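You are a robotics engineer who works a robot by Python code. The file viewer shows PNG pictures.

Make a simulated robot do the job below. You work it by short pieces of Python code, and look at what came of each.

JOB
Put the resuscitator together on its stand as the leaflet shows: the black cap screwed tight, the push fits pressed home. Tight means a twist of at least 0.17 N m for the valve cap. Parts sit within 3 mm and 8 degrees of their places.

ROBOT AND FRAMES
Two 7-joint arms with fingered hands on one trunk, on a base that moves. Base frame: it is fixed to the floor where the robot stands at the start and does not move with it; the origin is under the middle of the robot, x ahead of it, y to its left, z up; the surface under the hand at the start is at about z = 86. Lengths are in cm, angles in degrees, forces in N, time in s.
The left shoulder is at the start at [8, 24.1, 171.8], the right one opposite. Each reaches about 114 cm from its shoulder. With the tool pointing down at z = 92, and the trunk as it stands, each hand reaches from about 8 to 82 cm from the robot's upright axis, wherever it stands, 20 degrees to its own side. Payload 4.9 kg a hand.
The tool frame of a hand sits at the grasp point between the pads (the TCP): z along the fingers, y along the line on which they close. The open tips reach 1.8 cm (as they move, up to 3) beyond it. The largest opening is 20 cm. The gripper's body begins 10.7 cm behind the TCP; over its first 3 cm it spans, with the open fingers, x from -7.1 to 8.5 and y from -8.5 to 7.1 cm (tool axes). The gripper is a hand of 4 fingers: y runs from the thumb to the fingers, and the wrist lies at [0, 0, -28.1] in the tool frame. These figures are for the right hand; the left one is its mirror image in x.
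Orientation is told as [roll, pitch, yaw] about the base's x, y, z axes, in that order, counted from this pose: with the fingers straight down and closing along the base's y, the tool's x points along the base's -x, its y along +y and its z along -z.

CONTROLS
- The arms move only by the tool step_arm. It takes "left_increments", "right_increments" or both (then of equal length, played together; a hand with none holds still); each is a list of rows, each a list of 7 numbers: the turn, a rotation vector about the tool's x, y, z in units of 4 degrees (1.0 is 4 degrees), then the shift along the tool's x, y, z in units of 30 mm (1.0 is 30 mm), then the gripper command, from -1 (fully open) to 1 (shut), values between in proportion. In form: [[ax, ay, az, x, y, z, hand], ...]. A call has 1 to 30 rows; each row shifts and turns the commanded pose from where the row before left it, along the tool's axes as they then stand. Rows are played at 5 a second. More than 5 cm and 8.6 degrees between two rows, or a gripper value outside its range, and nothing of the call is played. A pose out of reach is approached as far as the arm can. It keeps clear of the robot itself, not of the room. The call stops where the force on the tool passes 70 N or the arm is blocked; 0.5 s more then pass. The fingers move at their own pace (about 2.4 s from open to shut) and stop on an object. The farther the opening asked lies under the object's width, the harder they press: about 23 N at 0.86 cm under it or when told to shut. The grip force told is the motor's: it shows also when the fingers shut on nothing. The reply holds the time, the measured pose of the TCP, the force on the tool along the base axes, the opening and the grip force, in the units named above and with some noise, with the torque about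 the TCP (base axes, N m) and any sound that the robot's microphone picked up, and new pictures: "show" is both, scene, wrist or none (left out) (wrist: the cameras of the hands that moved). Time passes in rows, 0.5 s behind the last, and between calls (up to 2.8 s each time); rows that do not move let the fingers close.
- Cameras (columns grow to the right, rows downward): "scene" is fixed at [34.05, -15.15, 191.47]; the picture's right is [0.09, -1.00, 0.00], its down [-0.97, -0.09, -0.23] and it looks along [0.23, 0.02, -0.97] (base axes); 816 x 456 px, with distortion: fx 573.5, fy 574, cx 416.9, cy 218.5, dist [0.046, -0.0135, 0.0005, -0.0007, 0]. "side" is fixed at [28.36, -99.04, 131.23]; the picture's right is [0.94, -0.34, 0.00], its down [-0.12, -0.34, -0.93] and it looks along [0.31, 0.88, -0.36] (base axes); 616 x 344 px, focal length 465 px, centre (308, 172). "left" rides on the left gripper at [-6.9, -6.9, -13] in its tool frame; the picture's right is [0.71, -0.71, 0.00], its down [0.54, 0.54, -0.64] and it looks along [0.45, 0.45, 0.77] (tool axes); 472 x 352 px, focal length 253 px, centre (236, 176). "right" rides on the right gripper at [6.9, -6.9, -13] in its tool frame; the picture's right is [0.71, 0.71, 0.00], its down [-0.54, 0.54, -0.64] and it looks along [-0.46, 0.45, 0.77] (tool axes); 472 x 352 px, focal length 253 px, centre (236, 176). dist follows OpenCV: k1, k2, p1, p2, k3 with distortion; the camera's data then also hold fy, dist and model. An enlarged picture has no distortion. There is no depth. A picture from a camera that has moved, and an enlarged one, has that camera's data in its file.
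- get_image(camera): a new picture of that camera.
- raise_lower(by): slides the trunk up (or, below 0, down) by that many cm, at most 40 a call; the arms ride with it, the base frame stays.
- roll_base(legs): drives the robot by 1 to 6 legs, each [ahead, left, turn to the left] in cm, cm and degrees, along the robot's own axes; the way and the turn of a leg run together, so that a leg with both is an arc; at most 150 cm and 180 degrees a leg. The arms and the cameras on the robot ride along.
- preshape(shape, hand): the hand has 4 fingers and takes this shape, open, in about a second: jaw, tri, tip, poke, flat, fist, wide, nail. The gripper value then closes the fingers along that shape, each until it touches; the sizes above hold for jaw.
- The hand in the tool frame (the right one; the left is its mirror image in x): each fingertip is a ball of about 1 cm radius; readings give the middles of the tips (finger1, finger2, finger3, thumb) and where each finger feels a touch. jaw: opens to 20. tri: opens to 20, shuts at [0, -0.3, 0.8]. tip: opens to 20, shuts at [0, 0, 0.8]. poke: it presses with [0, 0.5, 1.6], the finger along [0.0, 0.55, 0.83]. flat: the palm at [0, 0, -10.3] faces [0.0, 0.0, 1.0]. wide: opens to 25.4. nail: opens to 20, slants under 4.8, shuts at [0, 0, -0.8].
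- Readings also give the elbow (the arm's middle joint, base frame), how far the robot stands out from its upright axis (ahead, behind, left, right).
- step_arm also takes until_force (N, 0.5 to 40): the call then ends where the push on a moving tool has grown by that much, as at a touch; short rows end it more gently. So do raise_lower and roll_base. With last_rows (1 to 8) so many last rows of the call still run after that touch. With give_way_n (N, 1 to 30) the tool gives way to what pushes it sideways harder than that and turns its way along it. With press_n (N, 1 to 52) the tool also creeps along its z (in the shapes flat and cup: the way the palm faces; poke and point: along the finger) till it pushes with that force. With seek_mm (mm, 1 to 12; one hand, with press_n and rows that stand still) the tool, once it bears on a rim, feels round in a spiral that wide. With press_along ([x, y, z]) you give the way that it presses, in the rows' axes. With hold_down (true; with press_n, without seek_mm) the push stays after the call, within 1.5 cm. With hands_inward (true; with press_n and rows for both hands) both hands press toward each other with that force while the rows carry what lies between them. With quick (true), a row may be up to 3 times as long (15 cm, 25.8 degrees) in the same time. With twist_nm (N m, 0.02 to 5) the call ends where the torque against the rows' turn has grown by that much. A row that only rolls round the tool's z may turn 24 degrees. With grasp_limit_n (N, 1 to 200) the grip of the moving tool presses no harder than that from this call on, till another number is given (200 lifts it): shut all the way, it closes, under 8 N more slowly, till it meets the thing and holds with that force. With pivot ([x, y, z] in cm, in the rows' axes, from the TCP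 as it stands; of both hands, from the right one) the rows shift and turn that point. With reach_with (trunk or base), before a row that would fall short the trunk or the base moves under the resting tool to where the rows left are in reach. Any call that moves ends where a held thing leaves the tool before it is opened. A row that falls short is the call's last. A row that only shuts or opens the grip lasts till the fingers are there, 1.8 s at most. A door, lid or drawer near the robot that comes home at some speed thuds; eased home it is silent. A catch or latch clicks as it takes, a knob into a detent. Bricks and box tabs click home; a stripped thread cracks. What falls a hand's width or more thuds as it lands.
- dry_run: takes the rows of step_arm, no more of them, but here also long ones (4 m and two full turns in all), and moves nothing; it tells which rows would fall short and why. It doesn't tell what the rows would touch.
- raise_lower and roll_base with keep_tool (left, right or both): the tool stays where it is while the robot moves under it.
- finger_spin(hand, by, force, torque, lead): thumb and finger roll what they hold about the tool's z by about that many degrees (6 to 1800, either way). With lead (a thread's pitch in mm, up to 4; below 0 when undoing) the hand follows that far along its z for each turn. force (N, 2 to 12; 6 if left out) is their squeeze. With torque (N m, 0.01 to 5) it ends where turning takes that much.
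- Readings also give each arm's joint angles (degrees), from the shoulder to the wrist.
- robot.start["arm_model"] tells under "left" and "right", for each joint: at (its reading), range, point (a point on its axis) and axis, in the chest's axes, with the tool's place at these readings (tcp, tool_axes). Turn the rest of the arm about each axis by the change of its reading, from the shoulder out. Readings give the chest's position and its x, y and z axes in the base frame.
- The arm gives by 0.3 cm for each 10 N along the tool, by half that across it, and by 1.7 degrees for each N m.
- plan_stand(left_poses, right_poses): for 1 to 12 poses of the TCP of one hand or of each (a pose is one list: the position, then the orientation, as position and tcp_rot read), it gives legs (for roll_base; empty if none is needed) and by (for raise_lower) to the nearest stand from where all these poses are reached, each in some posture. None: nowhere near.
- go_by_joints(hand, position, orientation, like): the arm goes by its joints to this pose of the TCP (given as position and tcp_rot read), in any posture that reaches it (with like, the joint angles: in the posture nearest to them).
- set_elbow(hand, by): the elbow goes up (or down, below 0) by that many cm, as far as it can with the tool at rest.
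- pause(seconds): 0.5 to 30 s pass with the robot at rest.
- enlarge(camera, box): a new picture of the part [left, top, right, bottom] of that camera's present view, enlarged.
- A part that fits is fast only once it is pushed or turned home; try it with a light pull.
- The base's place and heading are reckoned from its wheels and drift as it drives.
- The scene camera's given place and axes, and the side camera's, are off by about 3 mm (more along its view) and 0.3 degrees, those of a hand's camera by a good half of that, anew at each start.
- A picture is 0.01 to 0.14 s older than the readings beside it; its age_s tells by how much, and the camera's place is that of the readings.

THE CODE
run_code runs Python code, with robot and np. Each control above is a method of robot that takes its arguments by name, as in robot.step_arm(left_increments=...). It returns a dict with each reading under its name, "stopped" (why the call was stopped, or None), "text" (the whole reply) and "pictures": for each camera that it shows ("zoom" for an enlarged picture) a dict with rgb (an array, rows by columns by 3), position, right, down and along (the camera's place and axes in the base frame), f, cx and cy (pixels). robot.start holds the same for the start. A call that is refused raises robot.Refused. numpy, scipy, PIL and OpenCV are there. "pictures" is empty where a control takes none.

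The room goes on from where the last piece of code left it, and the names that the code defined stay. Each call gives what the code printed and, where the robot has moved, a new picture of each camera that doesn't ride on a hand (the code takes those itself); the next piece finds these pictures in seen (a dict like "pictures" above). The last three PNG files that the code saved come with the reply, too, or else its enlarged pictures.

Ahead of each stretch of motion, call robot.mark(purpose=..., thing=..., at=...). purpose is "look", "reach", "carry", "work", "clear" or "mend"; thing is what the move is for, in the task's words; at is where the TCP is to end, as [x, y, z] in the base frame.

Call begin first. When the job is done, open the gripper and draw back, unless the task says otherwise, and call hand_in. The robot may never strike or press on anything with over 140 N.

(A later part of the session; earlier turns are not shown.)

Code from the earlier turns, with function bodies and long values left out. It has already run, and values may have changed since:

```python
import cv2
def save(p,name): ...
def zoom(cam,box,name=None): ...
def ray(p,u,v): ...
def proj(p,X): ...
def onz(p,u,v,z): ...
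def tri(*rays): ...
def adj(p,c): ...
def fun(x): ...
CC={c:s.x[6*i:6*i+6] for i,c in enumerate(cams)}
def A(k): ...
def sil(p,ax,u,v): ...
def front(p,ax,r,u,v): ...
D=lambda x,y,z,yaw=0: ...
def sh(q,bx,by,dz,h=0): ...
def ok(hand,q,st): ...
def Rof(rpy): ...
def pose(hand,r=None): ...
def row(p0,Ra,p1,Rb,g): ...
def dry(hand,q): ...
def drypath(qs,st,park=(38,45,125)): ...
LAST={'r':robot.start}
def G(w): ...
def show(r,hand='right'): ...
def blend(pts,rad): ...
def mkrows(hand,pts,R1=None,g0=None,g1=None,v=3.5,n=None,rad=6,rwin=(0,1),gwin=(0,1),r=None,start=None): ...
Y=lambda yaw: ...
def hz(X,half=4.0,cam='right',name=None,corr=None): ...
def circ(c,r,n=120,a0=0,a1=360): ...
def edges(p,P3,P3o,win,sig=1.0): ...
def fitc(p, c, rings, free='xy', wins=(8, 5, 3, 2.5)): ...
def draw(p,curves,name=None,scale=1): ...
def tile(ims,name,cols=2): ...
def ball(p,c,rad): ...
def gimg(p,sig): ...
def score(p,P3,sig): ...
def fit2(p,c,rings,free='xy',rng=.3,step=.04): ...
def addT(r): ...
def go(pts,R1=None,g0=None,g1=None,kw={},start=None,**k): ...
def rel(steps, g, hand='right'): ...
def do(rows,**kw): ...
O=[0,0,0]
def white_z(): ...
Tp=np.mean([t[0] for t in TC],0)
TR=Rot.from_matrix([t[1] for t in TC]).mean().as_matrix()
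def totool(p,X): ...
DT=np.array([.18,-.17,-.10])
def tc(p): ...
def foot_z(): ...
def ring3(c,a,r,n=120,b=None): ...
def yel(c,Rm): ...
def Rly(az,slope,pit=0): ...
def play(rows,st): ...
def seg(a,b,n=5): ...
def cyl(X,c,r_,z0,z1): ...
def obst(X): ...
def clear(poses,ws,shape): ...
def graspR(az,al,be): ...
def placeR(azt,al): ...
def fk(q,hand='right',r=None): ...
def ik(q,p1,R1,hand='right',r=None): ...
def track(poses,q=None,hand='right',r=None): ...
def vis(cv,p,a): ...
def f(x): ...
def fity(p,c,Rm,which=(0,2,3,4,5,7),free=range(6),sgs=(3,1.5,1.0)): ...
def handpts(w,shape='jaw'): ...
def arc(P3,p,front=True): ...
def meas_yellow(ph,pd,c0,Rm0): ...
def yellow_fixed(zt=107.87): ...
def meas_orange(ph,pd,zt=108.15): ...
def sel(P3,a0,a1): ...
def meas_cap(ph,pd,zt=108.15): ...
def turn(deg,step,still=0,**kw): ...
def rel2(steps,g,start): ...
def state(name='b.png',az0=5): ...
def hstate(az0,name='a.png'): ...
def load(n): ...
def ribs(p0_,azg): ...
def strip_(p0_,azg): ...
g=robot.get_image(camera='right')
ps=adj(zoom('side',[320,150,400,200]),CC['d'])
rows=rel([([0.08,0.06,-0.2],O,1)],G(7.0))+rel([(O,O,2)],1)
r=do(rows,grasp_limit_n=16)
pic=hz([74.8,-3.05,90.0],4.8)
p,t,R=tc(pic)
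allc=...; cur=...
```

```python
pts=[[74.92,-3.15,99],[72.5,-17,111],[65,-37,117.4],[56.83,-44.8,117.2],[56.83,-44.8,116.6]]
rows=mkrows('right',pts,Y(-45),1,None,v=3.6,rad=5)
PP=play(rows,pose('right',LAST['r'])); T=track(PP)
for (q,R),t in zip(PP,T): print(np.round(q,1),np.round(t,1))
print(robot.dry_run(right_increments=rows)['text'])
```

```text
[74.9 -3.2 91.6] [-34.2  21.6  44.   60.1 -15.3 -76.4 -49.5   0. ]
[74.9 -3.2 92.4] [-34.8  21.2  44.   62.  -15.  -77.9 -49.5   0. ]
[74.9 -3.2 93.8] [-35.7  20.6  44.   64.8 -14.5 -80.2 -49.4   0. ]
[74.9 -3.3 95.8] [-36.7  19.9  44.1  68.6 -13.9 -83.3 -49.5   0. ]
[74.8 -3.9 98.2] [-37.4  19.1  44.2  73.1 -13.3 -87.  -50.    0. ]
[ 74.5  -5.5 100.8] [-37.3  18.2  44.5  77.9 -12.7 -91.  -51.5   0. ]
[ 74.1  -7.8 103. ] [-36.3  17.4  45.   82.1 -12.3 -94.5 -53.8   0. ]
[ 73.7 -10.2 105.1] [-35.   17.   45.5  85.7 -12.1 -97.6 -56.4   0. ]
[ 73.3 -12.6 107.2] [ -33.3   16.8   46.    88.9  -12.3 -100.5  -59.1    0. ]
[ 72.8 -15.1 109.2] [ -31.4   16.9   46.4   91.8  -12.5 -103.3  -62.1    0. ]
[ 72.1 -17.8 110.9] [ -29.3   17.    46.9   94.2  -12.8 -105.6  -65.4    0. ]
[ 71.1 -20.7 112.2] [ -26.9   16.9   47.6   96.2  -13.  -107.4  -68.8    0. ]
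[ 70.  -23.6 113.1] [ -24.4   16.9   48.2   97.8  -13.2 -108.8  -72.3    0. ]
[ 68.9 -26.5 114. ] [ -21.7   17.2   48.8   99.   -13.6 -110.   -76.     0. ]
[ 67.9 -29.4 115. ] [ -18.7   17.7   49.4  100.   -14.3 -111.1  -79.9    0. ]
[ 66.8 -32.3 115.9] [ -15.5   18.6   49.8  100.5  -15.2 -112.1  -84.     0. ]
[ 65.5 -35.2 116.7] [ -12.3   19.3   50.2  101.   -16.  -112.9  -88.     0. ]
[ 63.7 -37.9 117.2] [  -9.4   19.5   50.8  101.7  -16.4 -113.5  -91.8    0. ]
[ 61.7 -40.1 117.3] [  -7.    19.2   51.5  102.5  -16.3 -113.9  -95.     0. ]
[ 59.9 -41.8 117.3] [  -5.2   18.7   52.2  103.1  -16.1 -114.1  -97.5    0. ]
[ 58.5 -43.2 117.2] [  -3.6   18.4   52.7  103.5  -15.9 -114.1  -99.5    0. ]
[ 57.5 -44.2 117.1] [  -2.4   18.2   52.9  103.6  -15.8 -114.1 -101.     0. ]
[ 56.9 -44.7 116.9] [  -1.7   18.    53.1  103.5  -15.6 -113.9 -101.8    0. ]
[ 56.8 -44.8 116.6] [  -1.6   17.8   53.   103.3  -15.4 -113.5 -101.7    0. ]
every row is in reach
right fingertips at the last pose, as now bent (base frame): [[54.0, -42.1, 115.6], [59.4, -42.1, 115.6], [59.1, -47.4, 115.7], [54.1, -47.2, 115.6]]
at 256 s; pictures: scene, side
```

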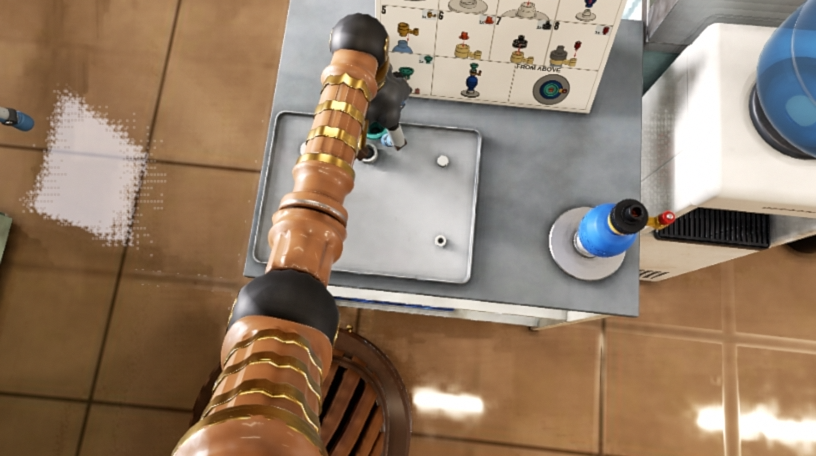

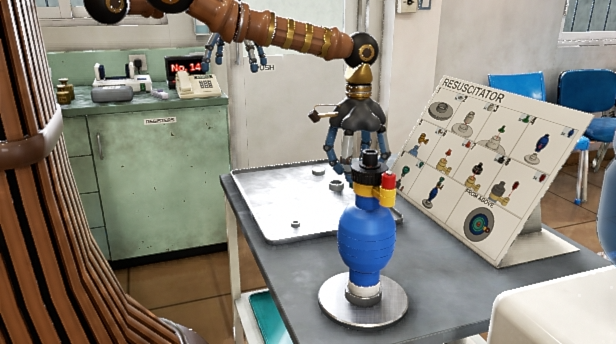

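```python
robot.mark(purpose="carry",thing="teal mask",at=[56.83,-44.8,116.5])
pts=[[74.92,-3.15,99],[72.5,-17,110],[65.5,-38,117.0],[56.83,-44.8,116.9],[56.83,-44.8,116.55]]
r=go(pts,Y(-45),1,None,v=3.6,rad=5)
print(r['right_fingertips'], r.get('right_touch'), r['right_joint angles'])
pic=hz([56.95,-44.6,112.5],4.5,name='a.png')
s=zoom('side',[335,110,415,180],'b.png')
```

```text
t 261.8 stopped None pos [56.54, -44.94, 116.3] rot [0.1, -0.1, -45.3] F [1.1, -0.1, 1.0] T [-0.02, 0.04, -0.02] w 5.27 gf 16.1
   | right joints allow a turn about the tool's z of: [320.0, -80.0]
[[3.65, -0.01, 0.76], [-0.02, 3.82, 0.77], [-3.62, -0.06, 0.78], [0.0, -3.4, 0.8]] [[3.1, 0.06, 0.63], [-0.06, 3.14, 0.63], [-2.87, -0.04, 0.59], [0.1, -2.81, 0.56]] [-1.9, 16.6, 53.1, 104.3, -14.2, -113.6, -100.9]
at 262 s; pictures: scene, side, a.png, b.png
```

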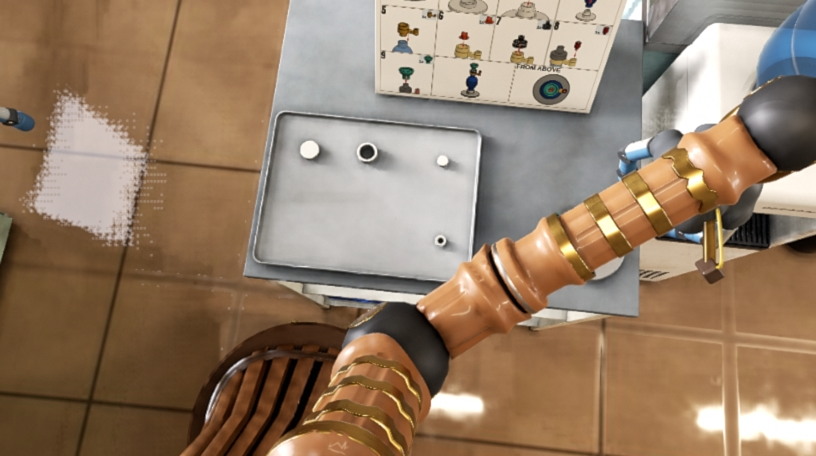

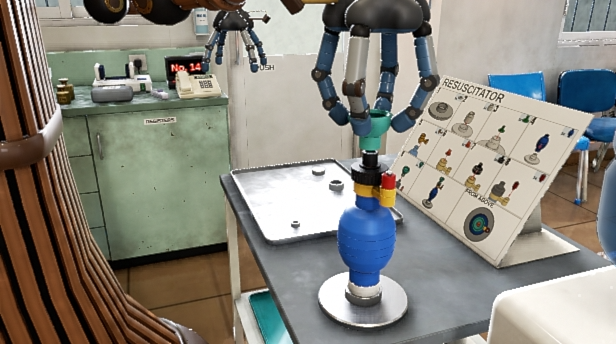

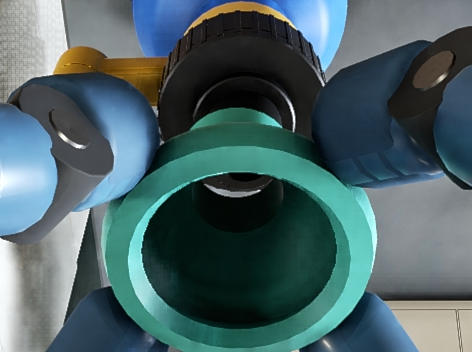

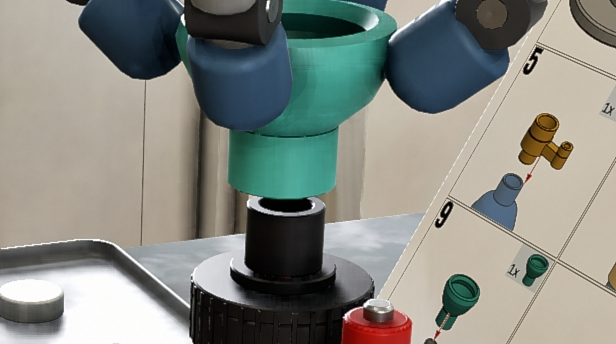

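```python
ps=adj(zoom('side',[345,125,400,180]),CC['d'])
pic=hz([56.95,-44.6,111.5],2.6); ph,t,R=tc(pic); print('t',t)
save(ps,'a.png')
im=cv2.resize(np.ascontiguousarray(ph['rgb']),None,fx=2,fy=2,interpolation=cv2.INTER_CUBIC)
im=(255*(im/255.)**0.6).astype(np.uint8)
from PIL import Image
Image.fromarray(im).save('b.png')
# side: edges of mask neck and cap neck
rgb=ps['rgb'].astype(float)
def edges(v,u0,u1):
    g=np.linalg.norm(np.diff(cv2.GaussianBlur(rgb,(0,0),1.0)[v-1:v+2].mean(0),axis=0),axis=1)
    i=u0+np.argmax(g[u0:u1]); a,b,c=g[i-1:i+2]; return i+.5+.5*(a-c)/(a-2*b+c)
for z,rr in [(113.0,1.48),(112.6,1.48),(112.2,1.48),(111.9,1.48),(110.5,1.1),(110.2,1.1),(109.9,1.1)]:
    C=np.array([56.95,-44.6,z]); e=np.array([.885,-.465,0])
    L,Rr,c=proj(ps,C-e*rr),proj(ps,C+e*rr),proj(ps,C); v=int(round(c[1]))
    l=edges(v,int(L[0]-14),int(L[0]+14)); r_=edges(v,int(Rr[0]-14),int(Rr[0]+14)); s=(Rr[0]-L[0])/(2*rr)
    print(z,'off',round(((l+r_)/2-c[0])/s,3),'rad',round((r_-l)/2/s,3))
```

```text
t [ 56.55751904 -44.7642993  116.32609995]
113.0 off -0.199 rad 1.486
112.6 off -0.195 rad 1.485
112.2 off -0.198 rad 1.484
111.9 off -0.191 rad 1.482
110.5 off -0.019 rad 1.077
110.2 off -0.015 rad 1.081
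109.9 off -0.023 rad 1.089
at 262 s; pictures: a.png, b.png
```

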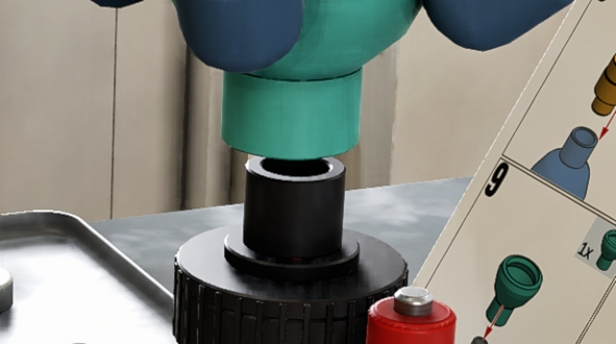

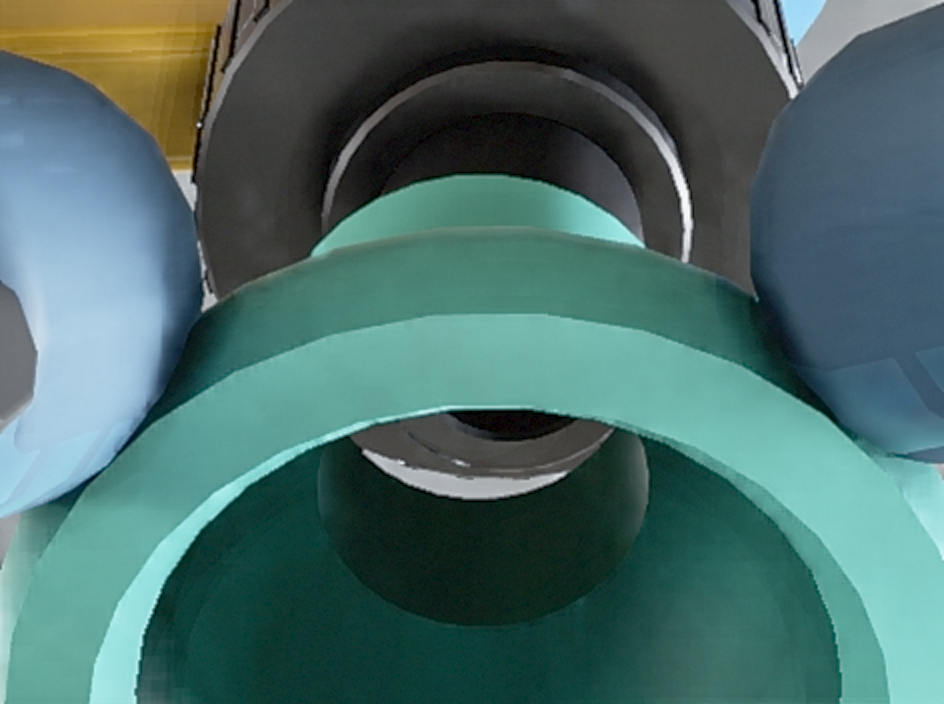

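```python
zb=111.55
allc=[]
x1,c=fit2(ph,[56.95,-44.55,109.22],[(1.5,0,110,250)],'xy',rng=.4,step=.04); print('cap step',x1); allc+=c
x2,c=fit2(ph,[56.7,-44.7,zb],[(1.485,0,130,230)],'xy',rng=.4,step=.04); print('mask neck bottom outer',x2); allc+=c
x3,c=fit2(ph,[56.7,-44.7,zb+1.72],[(1.15,0,-100,100)],'xyr',rng=.4,step=.04); print('mask bore top',x3); allc+=c
x4,c=fit2(ph,[56.7,-44.7,zb+4.55],[(2.46,0,100,260)],'xy',rng=.4,step=.04); print('mask ridge',x4); allc+=c
x5,c=fit2(ph,[56.7,-44.7,zb],[(1.15,0,-55,40)],'xy',rng=.4,step=.04); print('mask bore bottom',x5); allc+=c
x6,c=fit2(ph,[56.95,-44.55,109.22],[(1.09,0,120,260)],'xy',rng=.4,step=.04); print('cap neck foot',x6); allc+=c
q=dict(ph); q['rgb']=(255*(ph['rgb']/255.)**0.6).astype(np.uint8)
draw(q,allc,'a.png',2)
for (u,v,z) in [(507,205,109.22),(483.5,480,zb+1.72),(478.5,250,zb)]:
    print(u,v,onz(ph,(u/2,v/2),z))
```

```text
cap step [ 56.96509964 -44.37343824 109.22         1.5       ]
mask neck bottom outer [ 56.76181398 -44.60695729 111.55         1.485     ]
mask bore top [ 56.80574528 -44.60243441 113.27         1.1533171 ]
mask ridge [ 56.91020806 -44.58713199 116.1          2.46      ]
mask bore bottom [ 56.82334395 -44.60943447 111.55         1.15      ]
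cap neck foot [ 56.73038448 -44.72388392 109.22         1.09      ]
Traceback (most recent call last):
  File "code122", line 12, in <module>
    print(u,v,onz(ph,(u/2,v/2),z))
              ~~~^^^^^^^^^^^^^^^^
TypeError: onz() missing 1 required positional argument: 'z'
at 262 s; pictures: a.png
```

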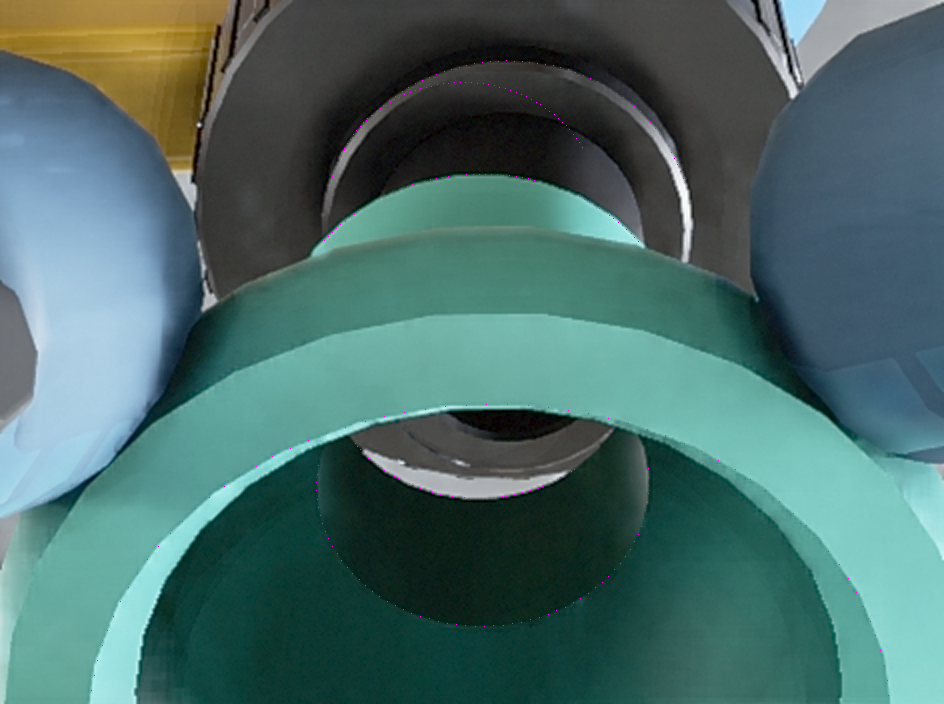

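```python
robot.mark(purpose="carry",thing="teal mask",at=[56.85,-44.55,116.0])
r=do(rel([([0.30,0.22,-0.28],O,3)],1))
def meas(zb):
    global rgb
    ps=adj(zoom('side',[345,125,400,180]),CC['d']); save(ps,'a.png'); rgb=ps['rgb'].astype(float); o={}
    for nm,z,rr in [('m',zb+1.2,1.48),('m',zb+.8,1.48),('m',zb+.4,1.48),('c',109.9,1.1),('c',109.7,1.1)]:
        C=np.array([56.95,-44.6,z]); e=np.array([.885,-.465,0])
        L,Rr,c=proj(ps,C-e*rr),proj(ps,C+e*rr),proj(ps,C); v=int(round(c[1]))
        l=edges(v,int(L[0]-14),int(L[0]+14)); r_=edges(v,int(Rr[0]-14),int(Rr[0]+14)); s=(Rr[0]-L[0])/(2*rr)
        print(nm,z,'off',round(((l+r_)/2-c[0])/s,3),'rad',round((r_-l)/2/s,3))
    ph,t,R=tc(hz([56.95,-44.6,111.5],2.6)); print('t',t); allc=[]
    x1,c=fit2(ph,[56.95,-44.45,109.22],[(1.5,0,110,250)],'xy',rng=.3,step=.04); print('cap step',x1); allc+=c
    x2,c=fit2(ph,[57,-44.45,zb],[(1.485,0,130,230)],'xy',rng=.3,step=.04); print('mask neck bottom outer',x2); allc+=c
    x3,c=fit2(ph,[57,-44.45,zb+1.72],[(1.15,0,-100,100)],'xy',rng=.3,step=.04); print('mask bore top',x3); allc+=c
    q=dict(ph); q['rgb']=(255*(ph['rgb']/255.)**0.6).astype(np.uint8); draw(q,allc,'b.png',2)
meas(111.27)
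```

```text
t 263.1 stopped None pos [56.82, -44.59, 116.1] rot [0.1, -0.1, -45.3] F [0.0, 0.0, -0.3] T [0.02, -0.03, 0.02] w 5.27 gf 16.0
   | right joints allow a turn about the tool's z of: [320.0, -80.0]
m 112.47 off -0.152 rad 1.473
m 112.07 off -0.146 rad 1.476
m 111.67 off -0.149 rad 1.473
c 109.9 off -0.023 rad 1.089
c 109.7 off -0.023 rad 1.088
t [ 56.84072727 -44.45857621 116.14415499]
cap step [ 57.0422816  -44.36106331 109.22         1.5       ]
mask neck bottom outer [ 57.08708741 -44.29149189 111.27         1.485     ]
mask bore top [ 57.16167105 -44.29032337 112.99         1.15      ]
at 263 s; pictures: scene, side, a.png, b.png
```

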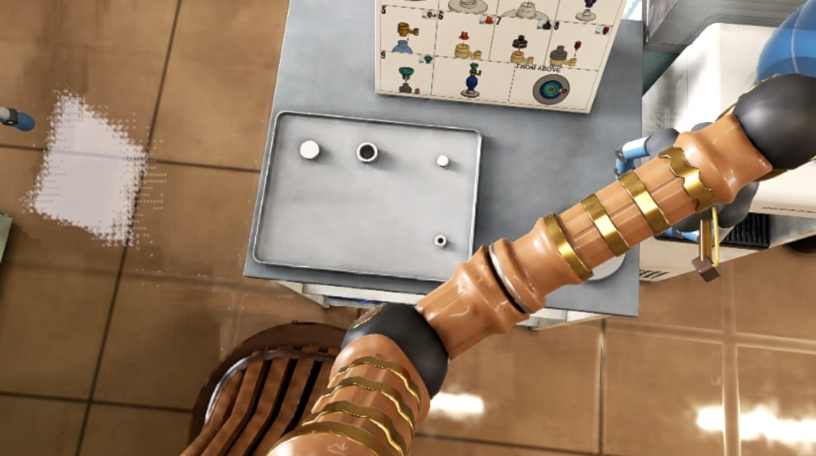

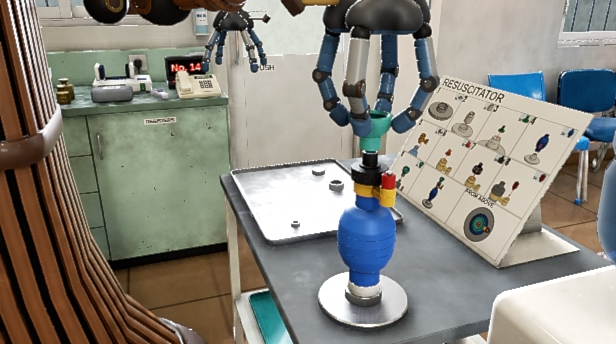

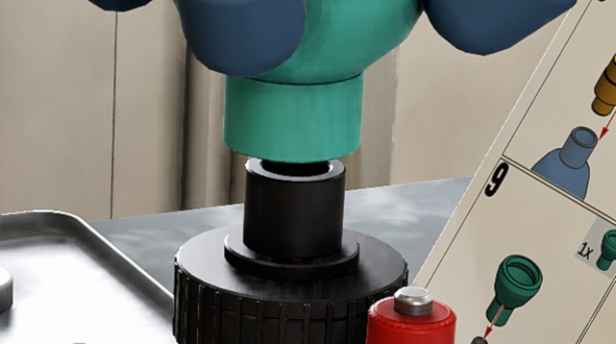

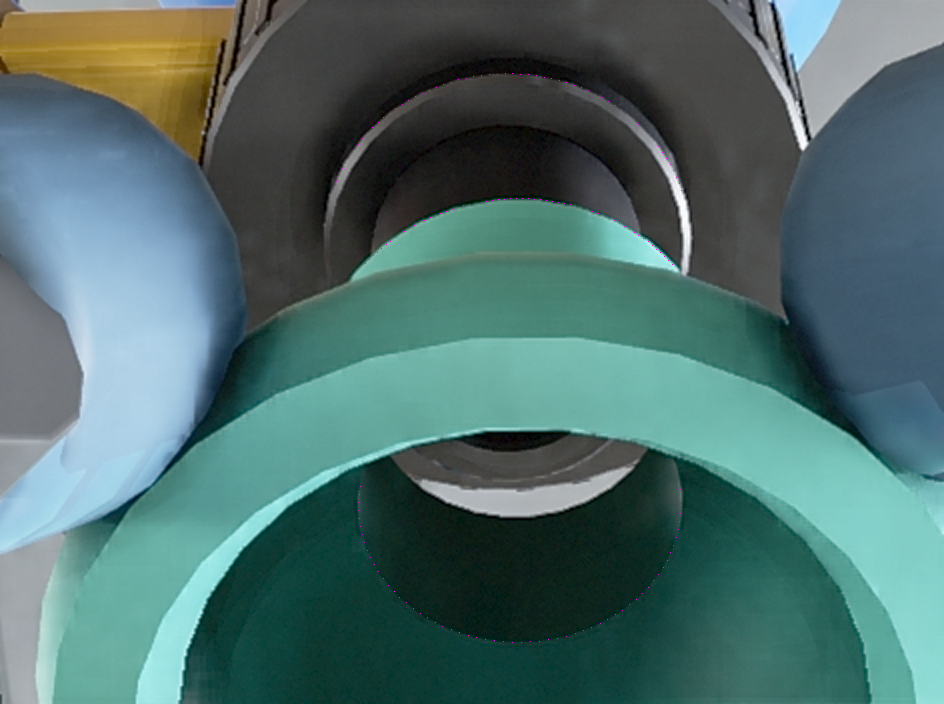

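```python
robot.mark(purpose="work",thing="teal mask",at=[56.92,-44.62,114.0])
r=do(rel([([0.09,-0.07,-0.15],O,2),([0,0,-0.6],O,4),([0,0,-2.1],O,10)],1),until_force=12)
print(r['right_fingertips'], r.get('right_touch'))
a=zoom('side',[345,125,400,180],'a.png'); b=zoom('side',[300,110,430,320],'b.png')
```

```text
t 267.1 stopped stopped in row 16 (right hand): the force on the tool changed by as much as was asked; the commanded pose now lies on the row's line, as far along as the tool got pos [56.96, -44.58, 113.78] rot [0.1, -0.1, -45.3] F [0.3, -0.3, 2.4] T [-0.01, 0.0, 0.0] w 5.32 gf 16.7
   | right joints allow a turn about the tool's z of: [320.0, -80.0]
   | heard: snap
   | stopped in row 16 (right hand): the force on the tool changed by as much as was asked; the commanded pose now lies on the row's line, as far along as the tool got
[[3.68, 0.07, 0.73], [-0.02, 3.82, 0.77], [-3.5, -0.05, 0.66], [0.0, -3.4, 0.8]] [[3.1, 0.11, 0.53], [-0.14, 3.18, 0.46], [-2.97, -0.07, 0.43], [0.01, -2.82, 0.59]]
at 267 s; pictures: scene, side, a.png, b.png
```

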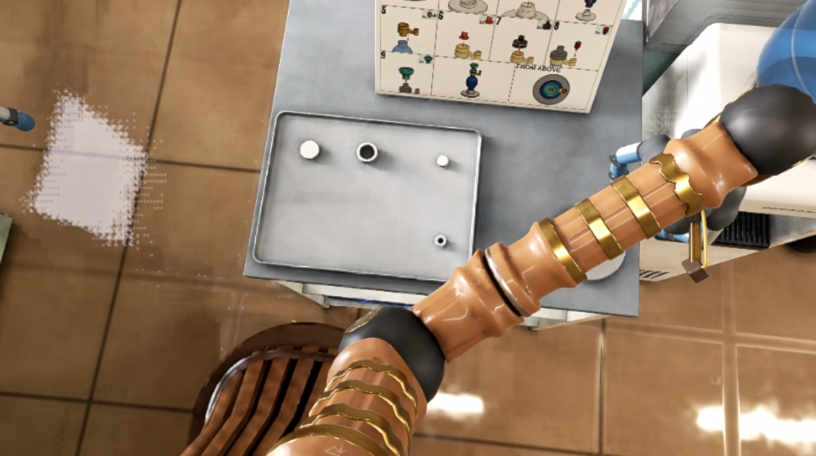

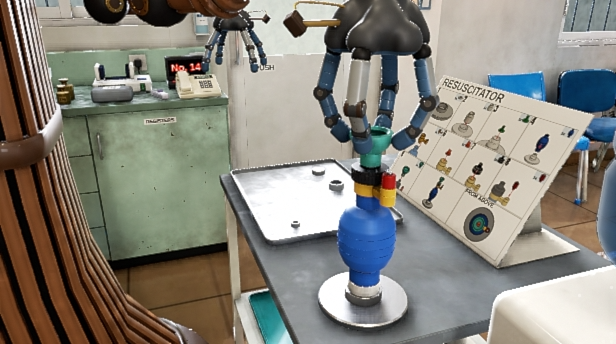

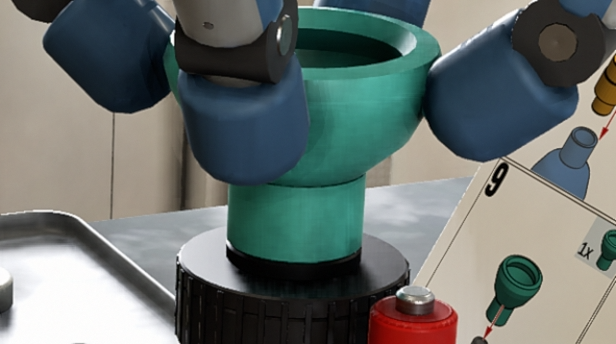

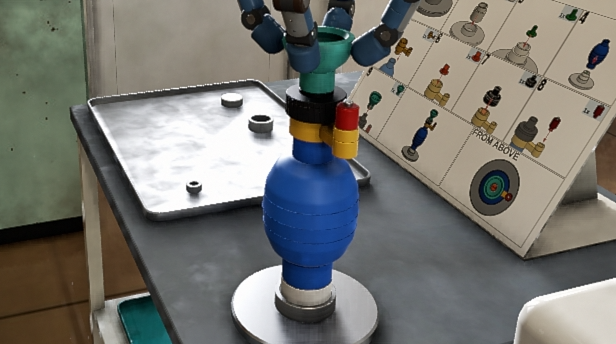

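```python
robot.mark(purpose="work",thing="teal mask",at=[56.96,-44.58,114.35])
c0=zoom('side',[315,250,415,330],'a.png')
r=do(rel([([0,0,0.6],O,3),(O,O,3)],1))
a1=zoom('side',[345,125,400,180],'b.png'); c=zoom('side',[315,250,415,330],'c.png')
```

```text
t 268.4 stopped None pos [57.03, -44.56, 114.23] rot [0.1, -0.1, -45.3] F [-0.1, -0.2, -2.8] T [0.03, -0.02, -0.01] w 5.31 gf 16.4
   | right joints allow a turn about the tool's z of: [320.0, -80.0]
   mean F [0.05, -0.16, -2.16]
at 268 s; pictures: scene, side, a.png, b.png, c.png
```

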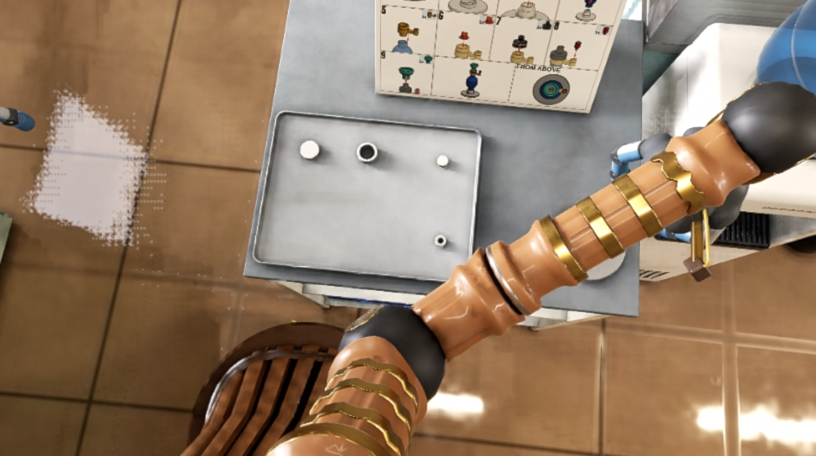

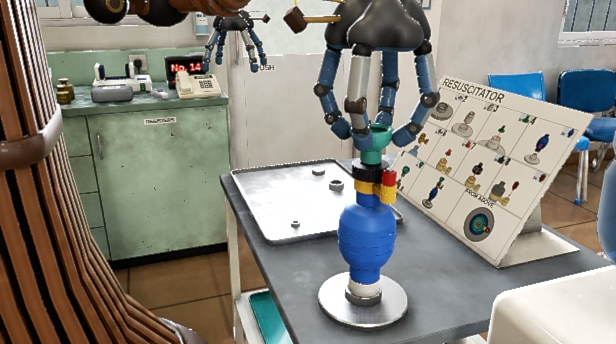

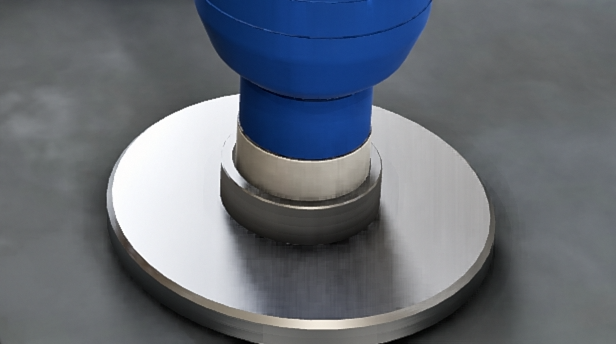

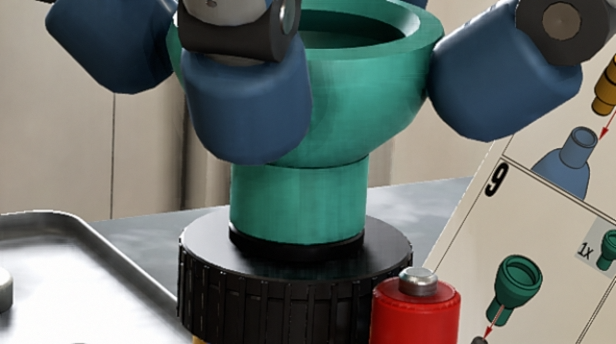

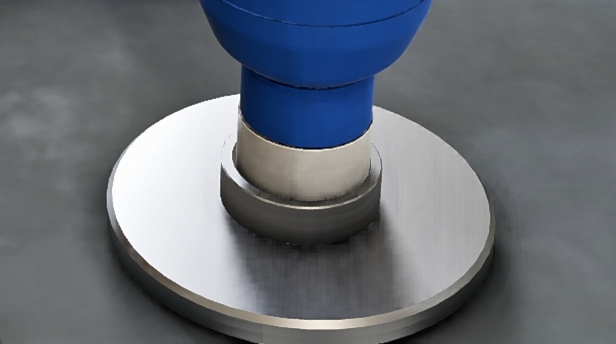

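```python
robot.mark(purpose="work",thing="teal mask",at=[56.96,-44.56,113.8])
r=do(rel([([-0.05,0.02,-0.6],O,4),(O,O,2)],1))
robot.mark(purpose="clear",thing="teal mask",at=[56.96,-44.56,113.8])
r=do(rel([(O,O,2)],G(9.5)))
print(r['right_fingertips'], r.get('right_touch'))
a=zoom('side',[300,110,430,330],'a.png'); c=zoom('side',[315,250,415,330],'b.png')
p0=np.array(r['right_position'])
pts=[[57.0,-44.5,116.6],[63,-36,116.6],[64,-20,112]]
rows=mkrows('right',pts,Y(-45),G(9.5),-1,v=3.0,rad=2.5,gwin=(0,0.4))
PP=play(rows,pose('right',LAST['r'])); T=track(PP)
for (q,R),t,w in zip(PP,T,rows): print(np.round(q,1),np.round(t[5],1),round(w[6],2))
print(robot.dry_run(right_increments=rows)['text'])
```

```text
t 269.7 stopped None pos [56.85, -44.48, 113.83] rot [0.1, -0.1, -45.3] F [-1.1, -0.2, 3.6] T [-0.01, 0.04, 0.01] w 5.31 gf 16.1
   | right joints allow a turn about the tool's z of: [320.0, -80.0]
   mean F [0.06, 0.26, 3.99]
t 271.7 stopped None pos [56.88, -44.53, 113.84] rot [0.1, -0.1, -45.3] F [-0.1, 0.6, 0.3] T [0.03, 0.0, -0.03] w 9.46 gf 0.1
   | right joints allow a turn about the tool's z of: [320.0, -80.0]
   mean F [0.08, -0.03, 0.56]
[[5.68, -0.03, 0.85], [0.05, 5.74, 0.79], [-5.7, 0.04, 0.79], [0.02, -5.65, 0.82]] None
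[ 56.9 -44.5 114.2] -110.5 0.01
[ 57.  -44.4 115.3] -111.8 -0.08
[ 57.7 -43.5 116.4] -113.3 -0.24
[ 59.1 -41.5 116.6] -113.6 -0.46
[ 60.6 -39.4 116.6] -113.7 -0.69
[ 62.  -37.4 116.6] -113.7 -0.92
[ 62.9 -35.1 116.3] -113.6 -1.0
[ 63.2 -32.7 115.6] -113.4 -1.0
[ 63.4 -30.2 114.9] -113.0 -1.0
[ 63.5 -27.8 114.2] -112.6 -1.0
[ 63.7 -25.4 113.6] -112.1 -1.0
[ 63.8 -23.1 112.9] -111.4 -1.0
[ 63.9 -21.4 112.4] -110.9 -1.0
[ 64.  -20.4 112.1] -110.6 -1.0
[ 64. -20. 112.] -110.5 -1.0
every row is in reach
right fingertips at the last pose, as now bent (base frame): [[59.9, -16.1, 111.1], [68.0, -16.1, 111.1], [68.0, -24.1, 111.1], [60.0, -24.1, 111.1]]
at 272 s; pictures: scene, side, a.png, b.png
```

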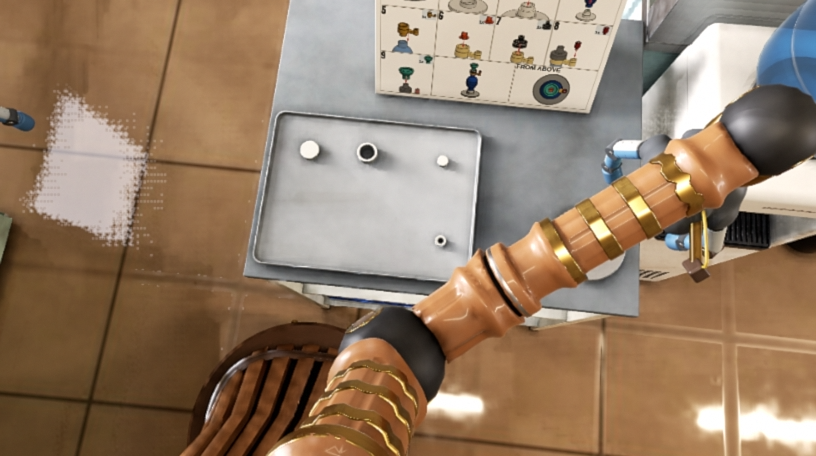

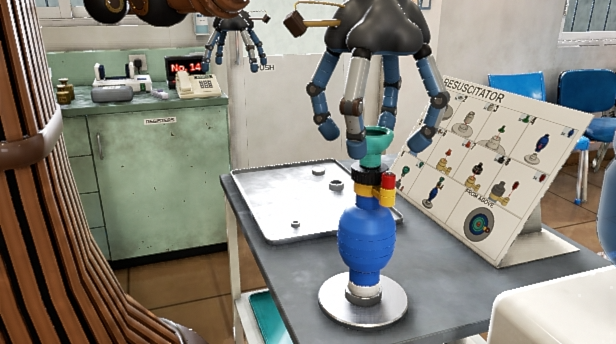

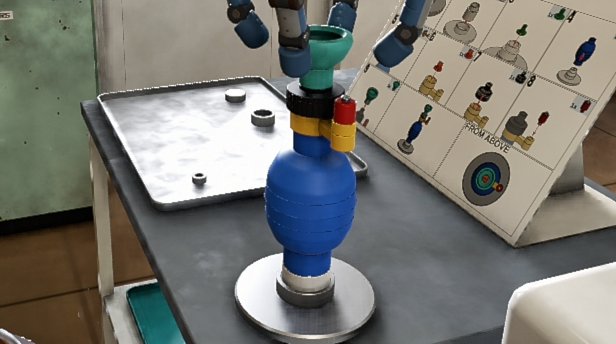

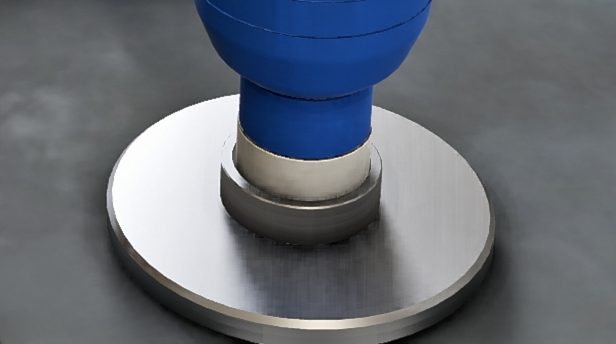

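```python
pts=[[57.0,-44.5,116.7],[61.5,-37,116.7],[66.5,-26,116.6],[68,-18,115.5]]
rows=mkrows('right',pts,Y(-45),G(9.5),-1,v=3.0,rad=2.5,gwin=(0,0.35))
PP=play(rows,pose('right',LAST['r'])); T=track(PP)
print(np.round(T[:,5],1)); d=robot.dry_run(right_increments=rows)['text']; print(d)
if T[:,5].min()>-114.6 and d.startswith('every row'):
    robot.mark(purpose="clear",thing="resuscitator",at=[68,-18,115.5])
    r=do(rows)
    a=zoom('side',[300,110,430,330],'a.png'); b=zoom('scene',[540,170,700,290],'b.png'); c=zoom('side',[335,118,415,215],'c.png')
```

```text
[-110.5 -111.9 -113.5 -113.9 -114.1 -114.3 -114.4 -114.5 -114.5 -114.4 -114.3 -114.  -113.7 -113.6 -113.5]
every row is in reach
right fingertips at the last pose, as now bent (base frame): [[63.9, -14.1, 114.6], [72.0, -14.1, 114.6], [72.0, -22.1, 114.6], [63.9, -22.1, 114.6]]
t 275.9 stopped None pos [68.06, -18.08, 115.53] rot [0.2, 0.2, -44.9] F [-0.9, -0.4, 0.6] T [-0.01, -0.03, 0.0] w 20.02 gf 0.1
   | right joints allow a turn about the tool's z of: [290.0, -110.0]
at 276 s; pictures: scene, side, a.png, b.png, c.png
```

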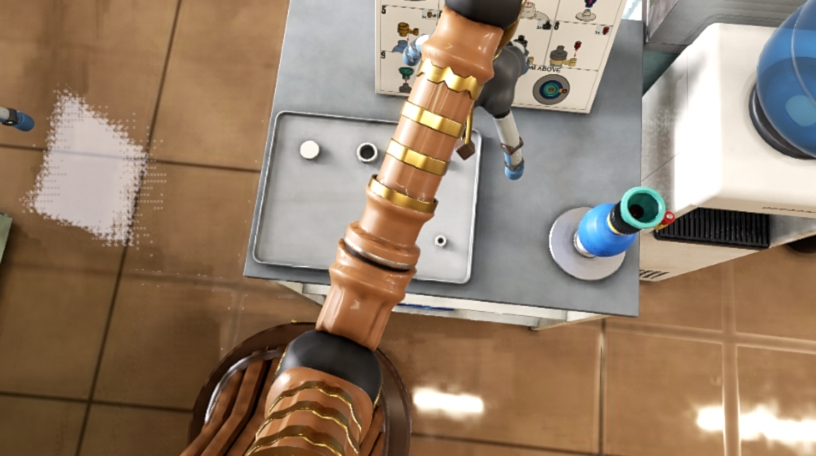

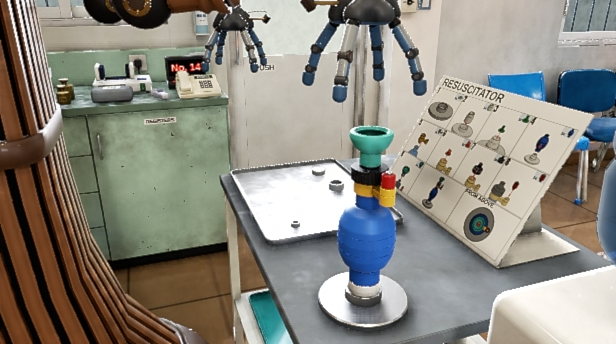

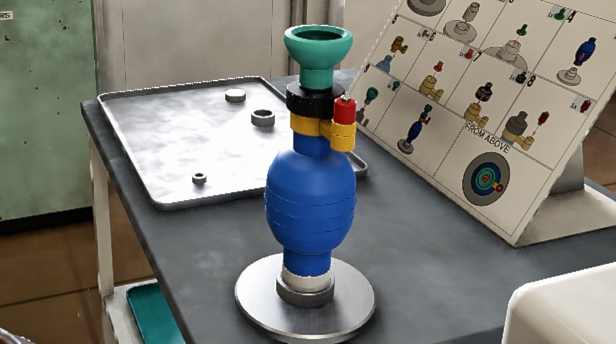

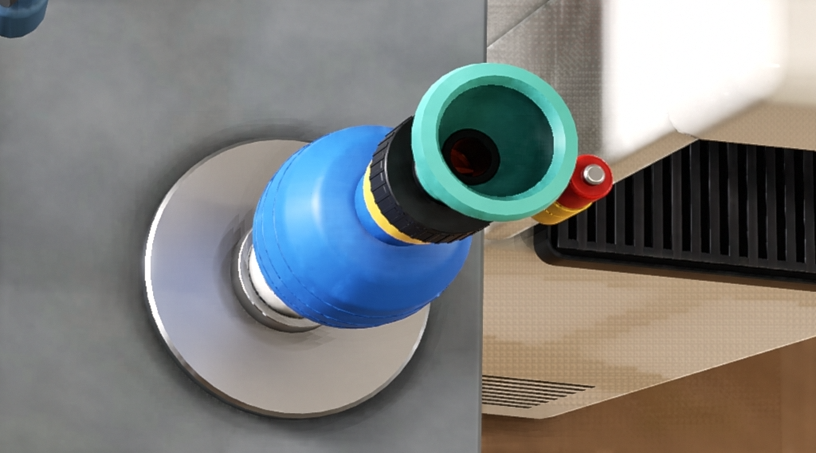

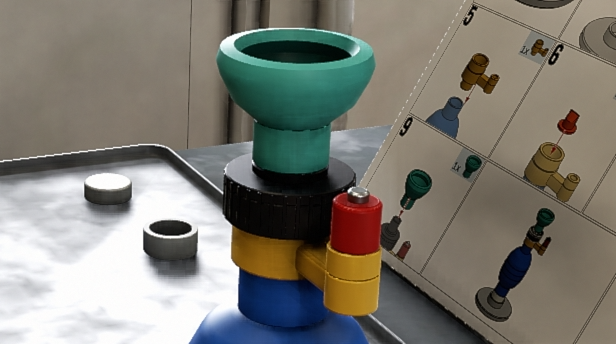

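```python
pc=adj(zoom('scene',[540,170,700,290]),CC['s']); ps=adj(zoom('side',[300,110,430,330]),CC['d'])
xm,c1=fit2(pc,[57,-44.4,113.75],[(2.46,0),(2.98,-.4)],'xy',rng=.5); print('mask top (scene)',xm)
xs,c2=fit2(ps,[57,-44.4,113.75],[(2.46,0),(2.98,-.4,160,320)],'xy',rng=.5); print('mask top (side)',xs)
print('lean deg',np.degrees(np.hypot(xm[0]-57.0,xm[1]+44.35)/26))
s0=robot.start['pictures']['scene']['rgb']; s1=robot.get_image(camera='scene')['pictures']['scene']['rgb']
Image.fromarray(np.vstack([s0[60:330,220:720],s1[60:330,220:720]])).resize((1000,1080)).save('a.png')
zoom('side',[385,70,600,275],'b.png')
zoom('side',[400,165,520,262],'c.png')
```

```text
mask top (scene) [ 57.08162354 -44.72427615 113.75         2.46         2.98      ]
mask top (side) [ 57.39568529 -43.95931032 113.75         2.46         2.98      ]
lean deg 0.8441721134206767
at 276 s; pictures: a.png, b.png, c.png
```

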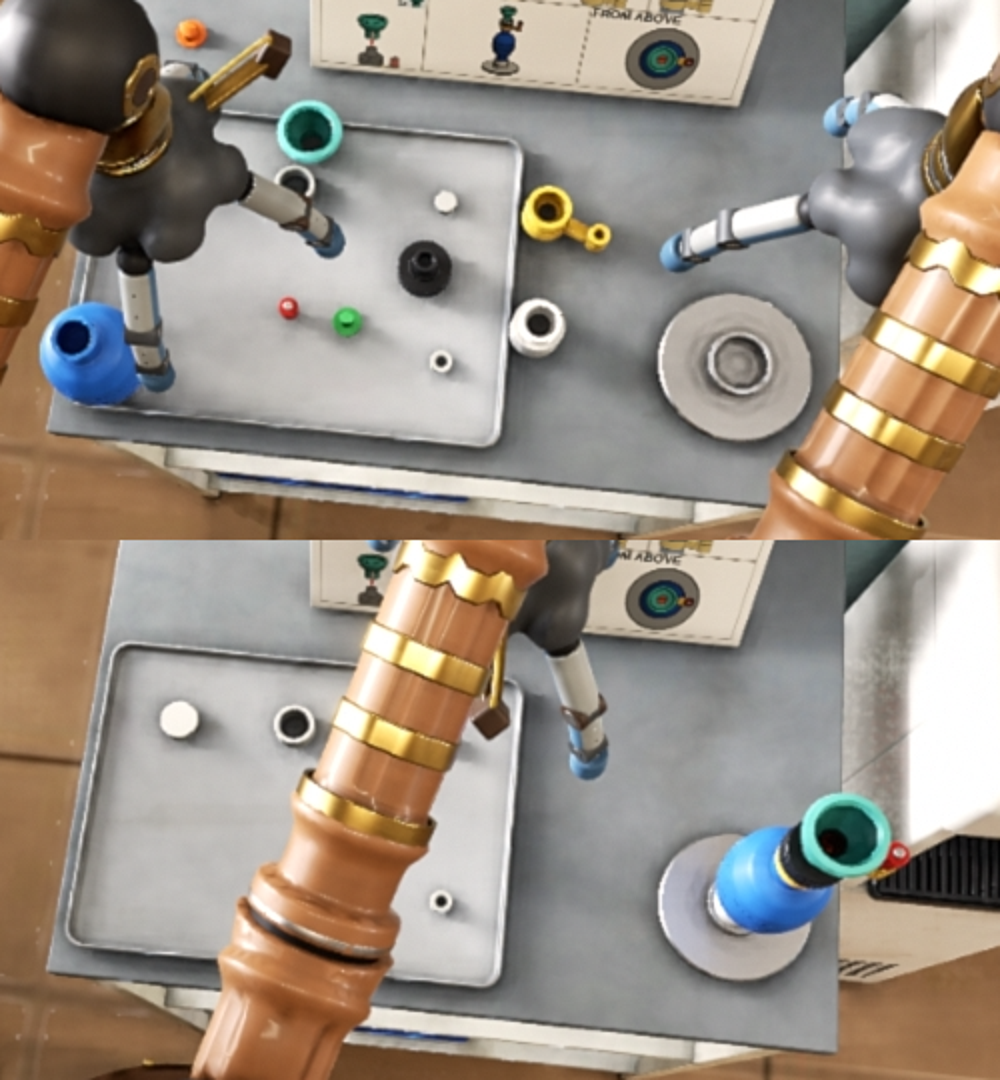

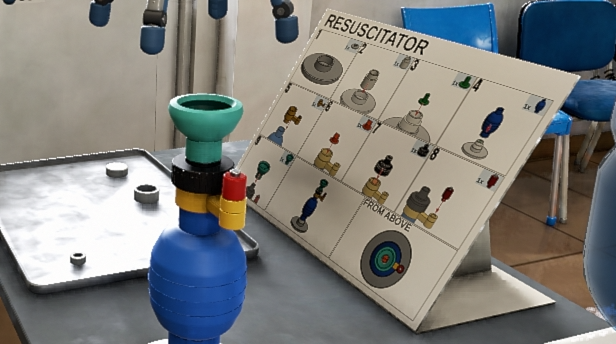

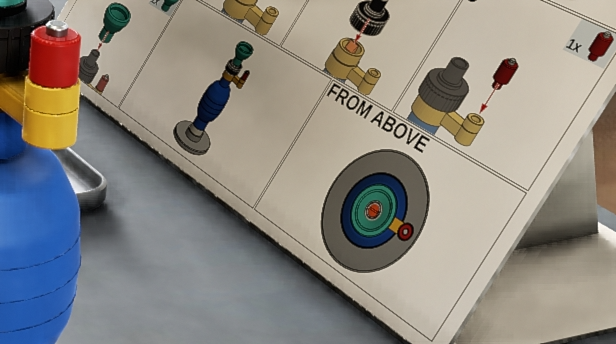

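Request:
hand_in()

```text
Handed in.
```

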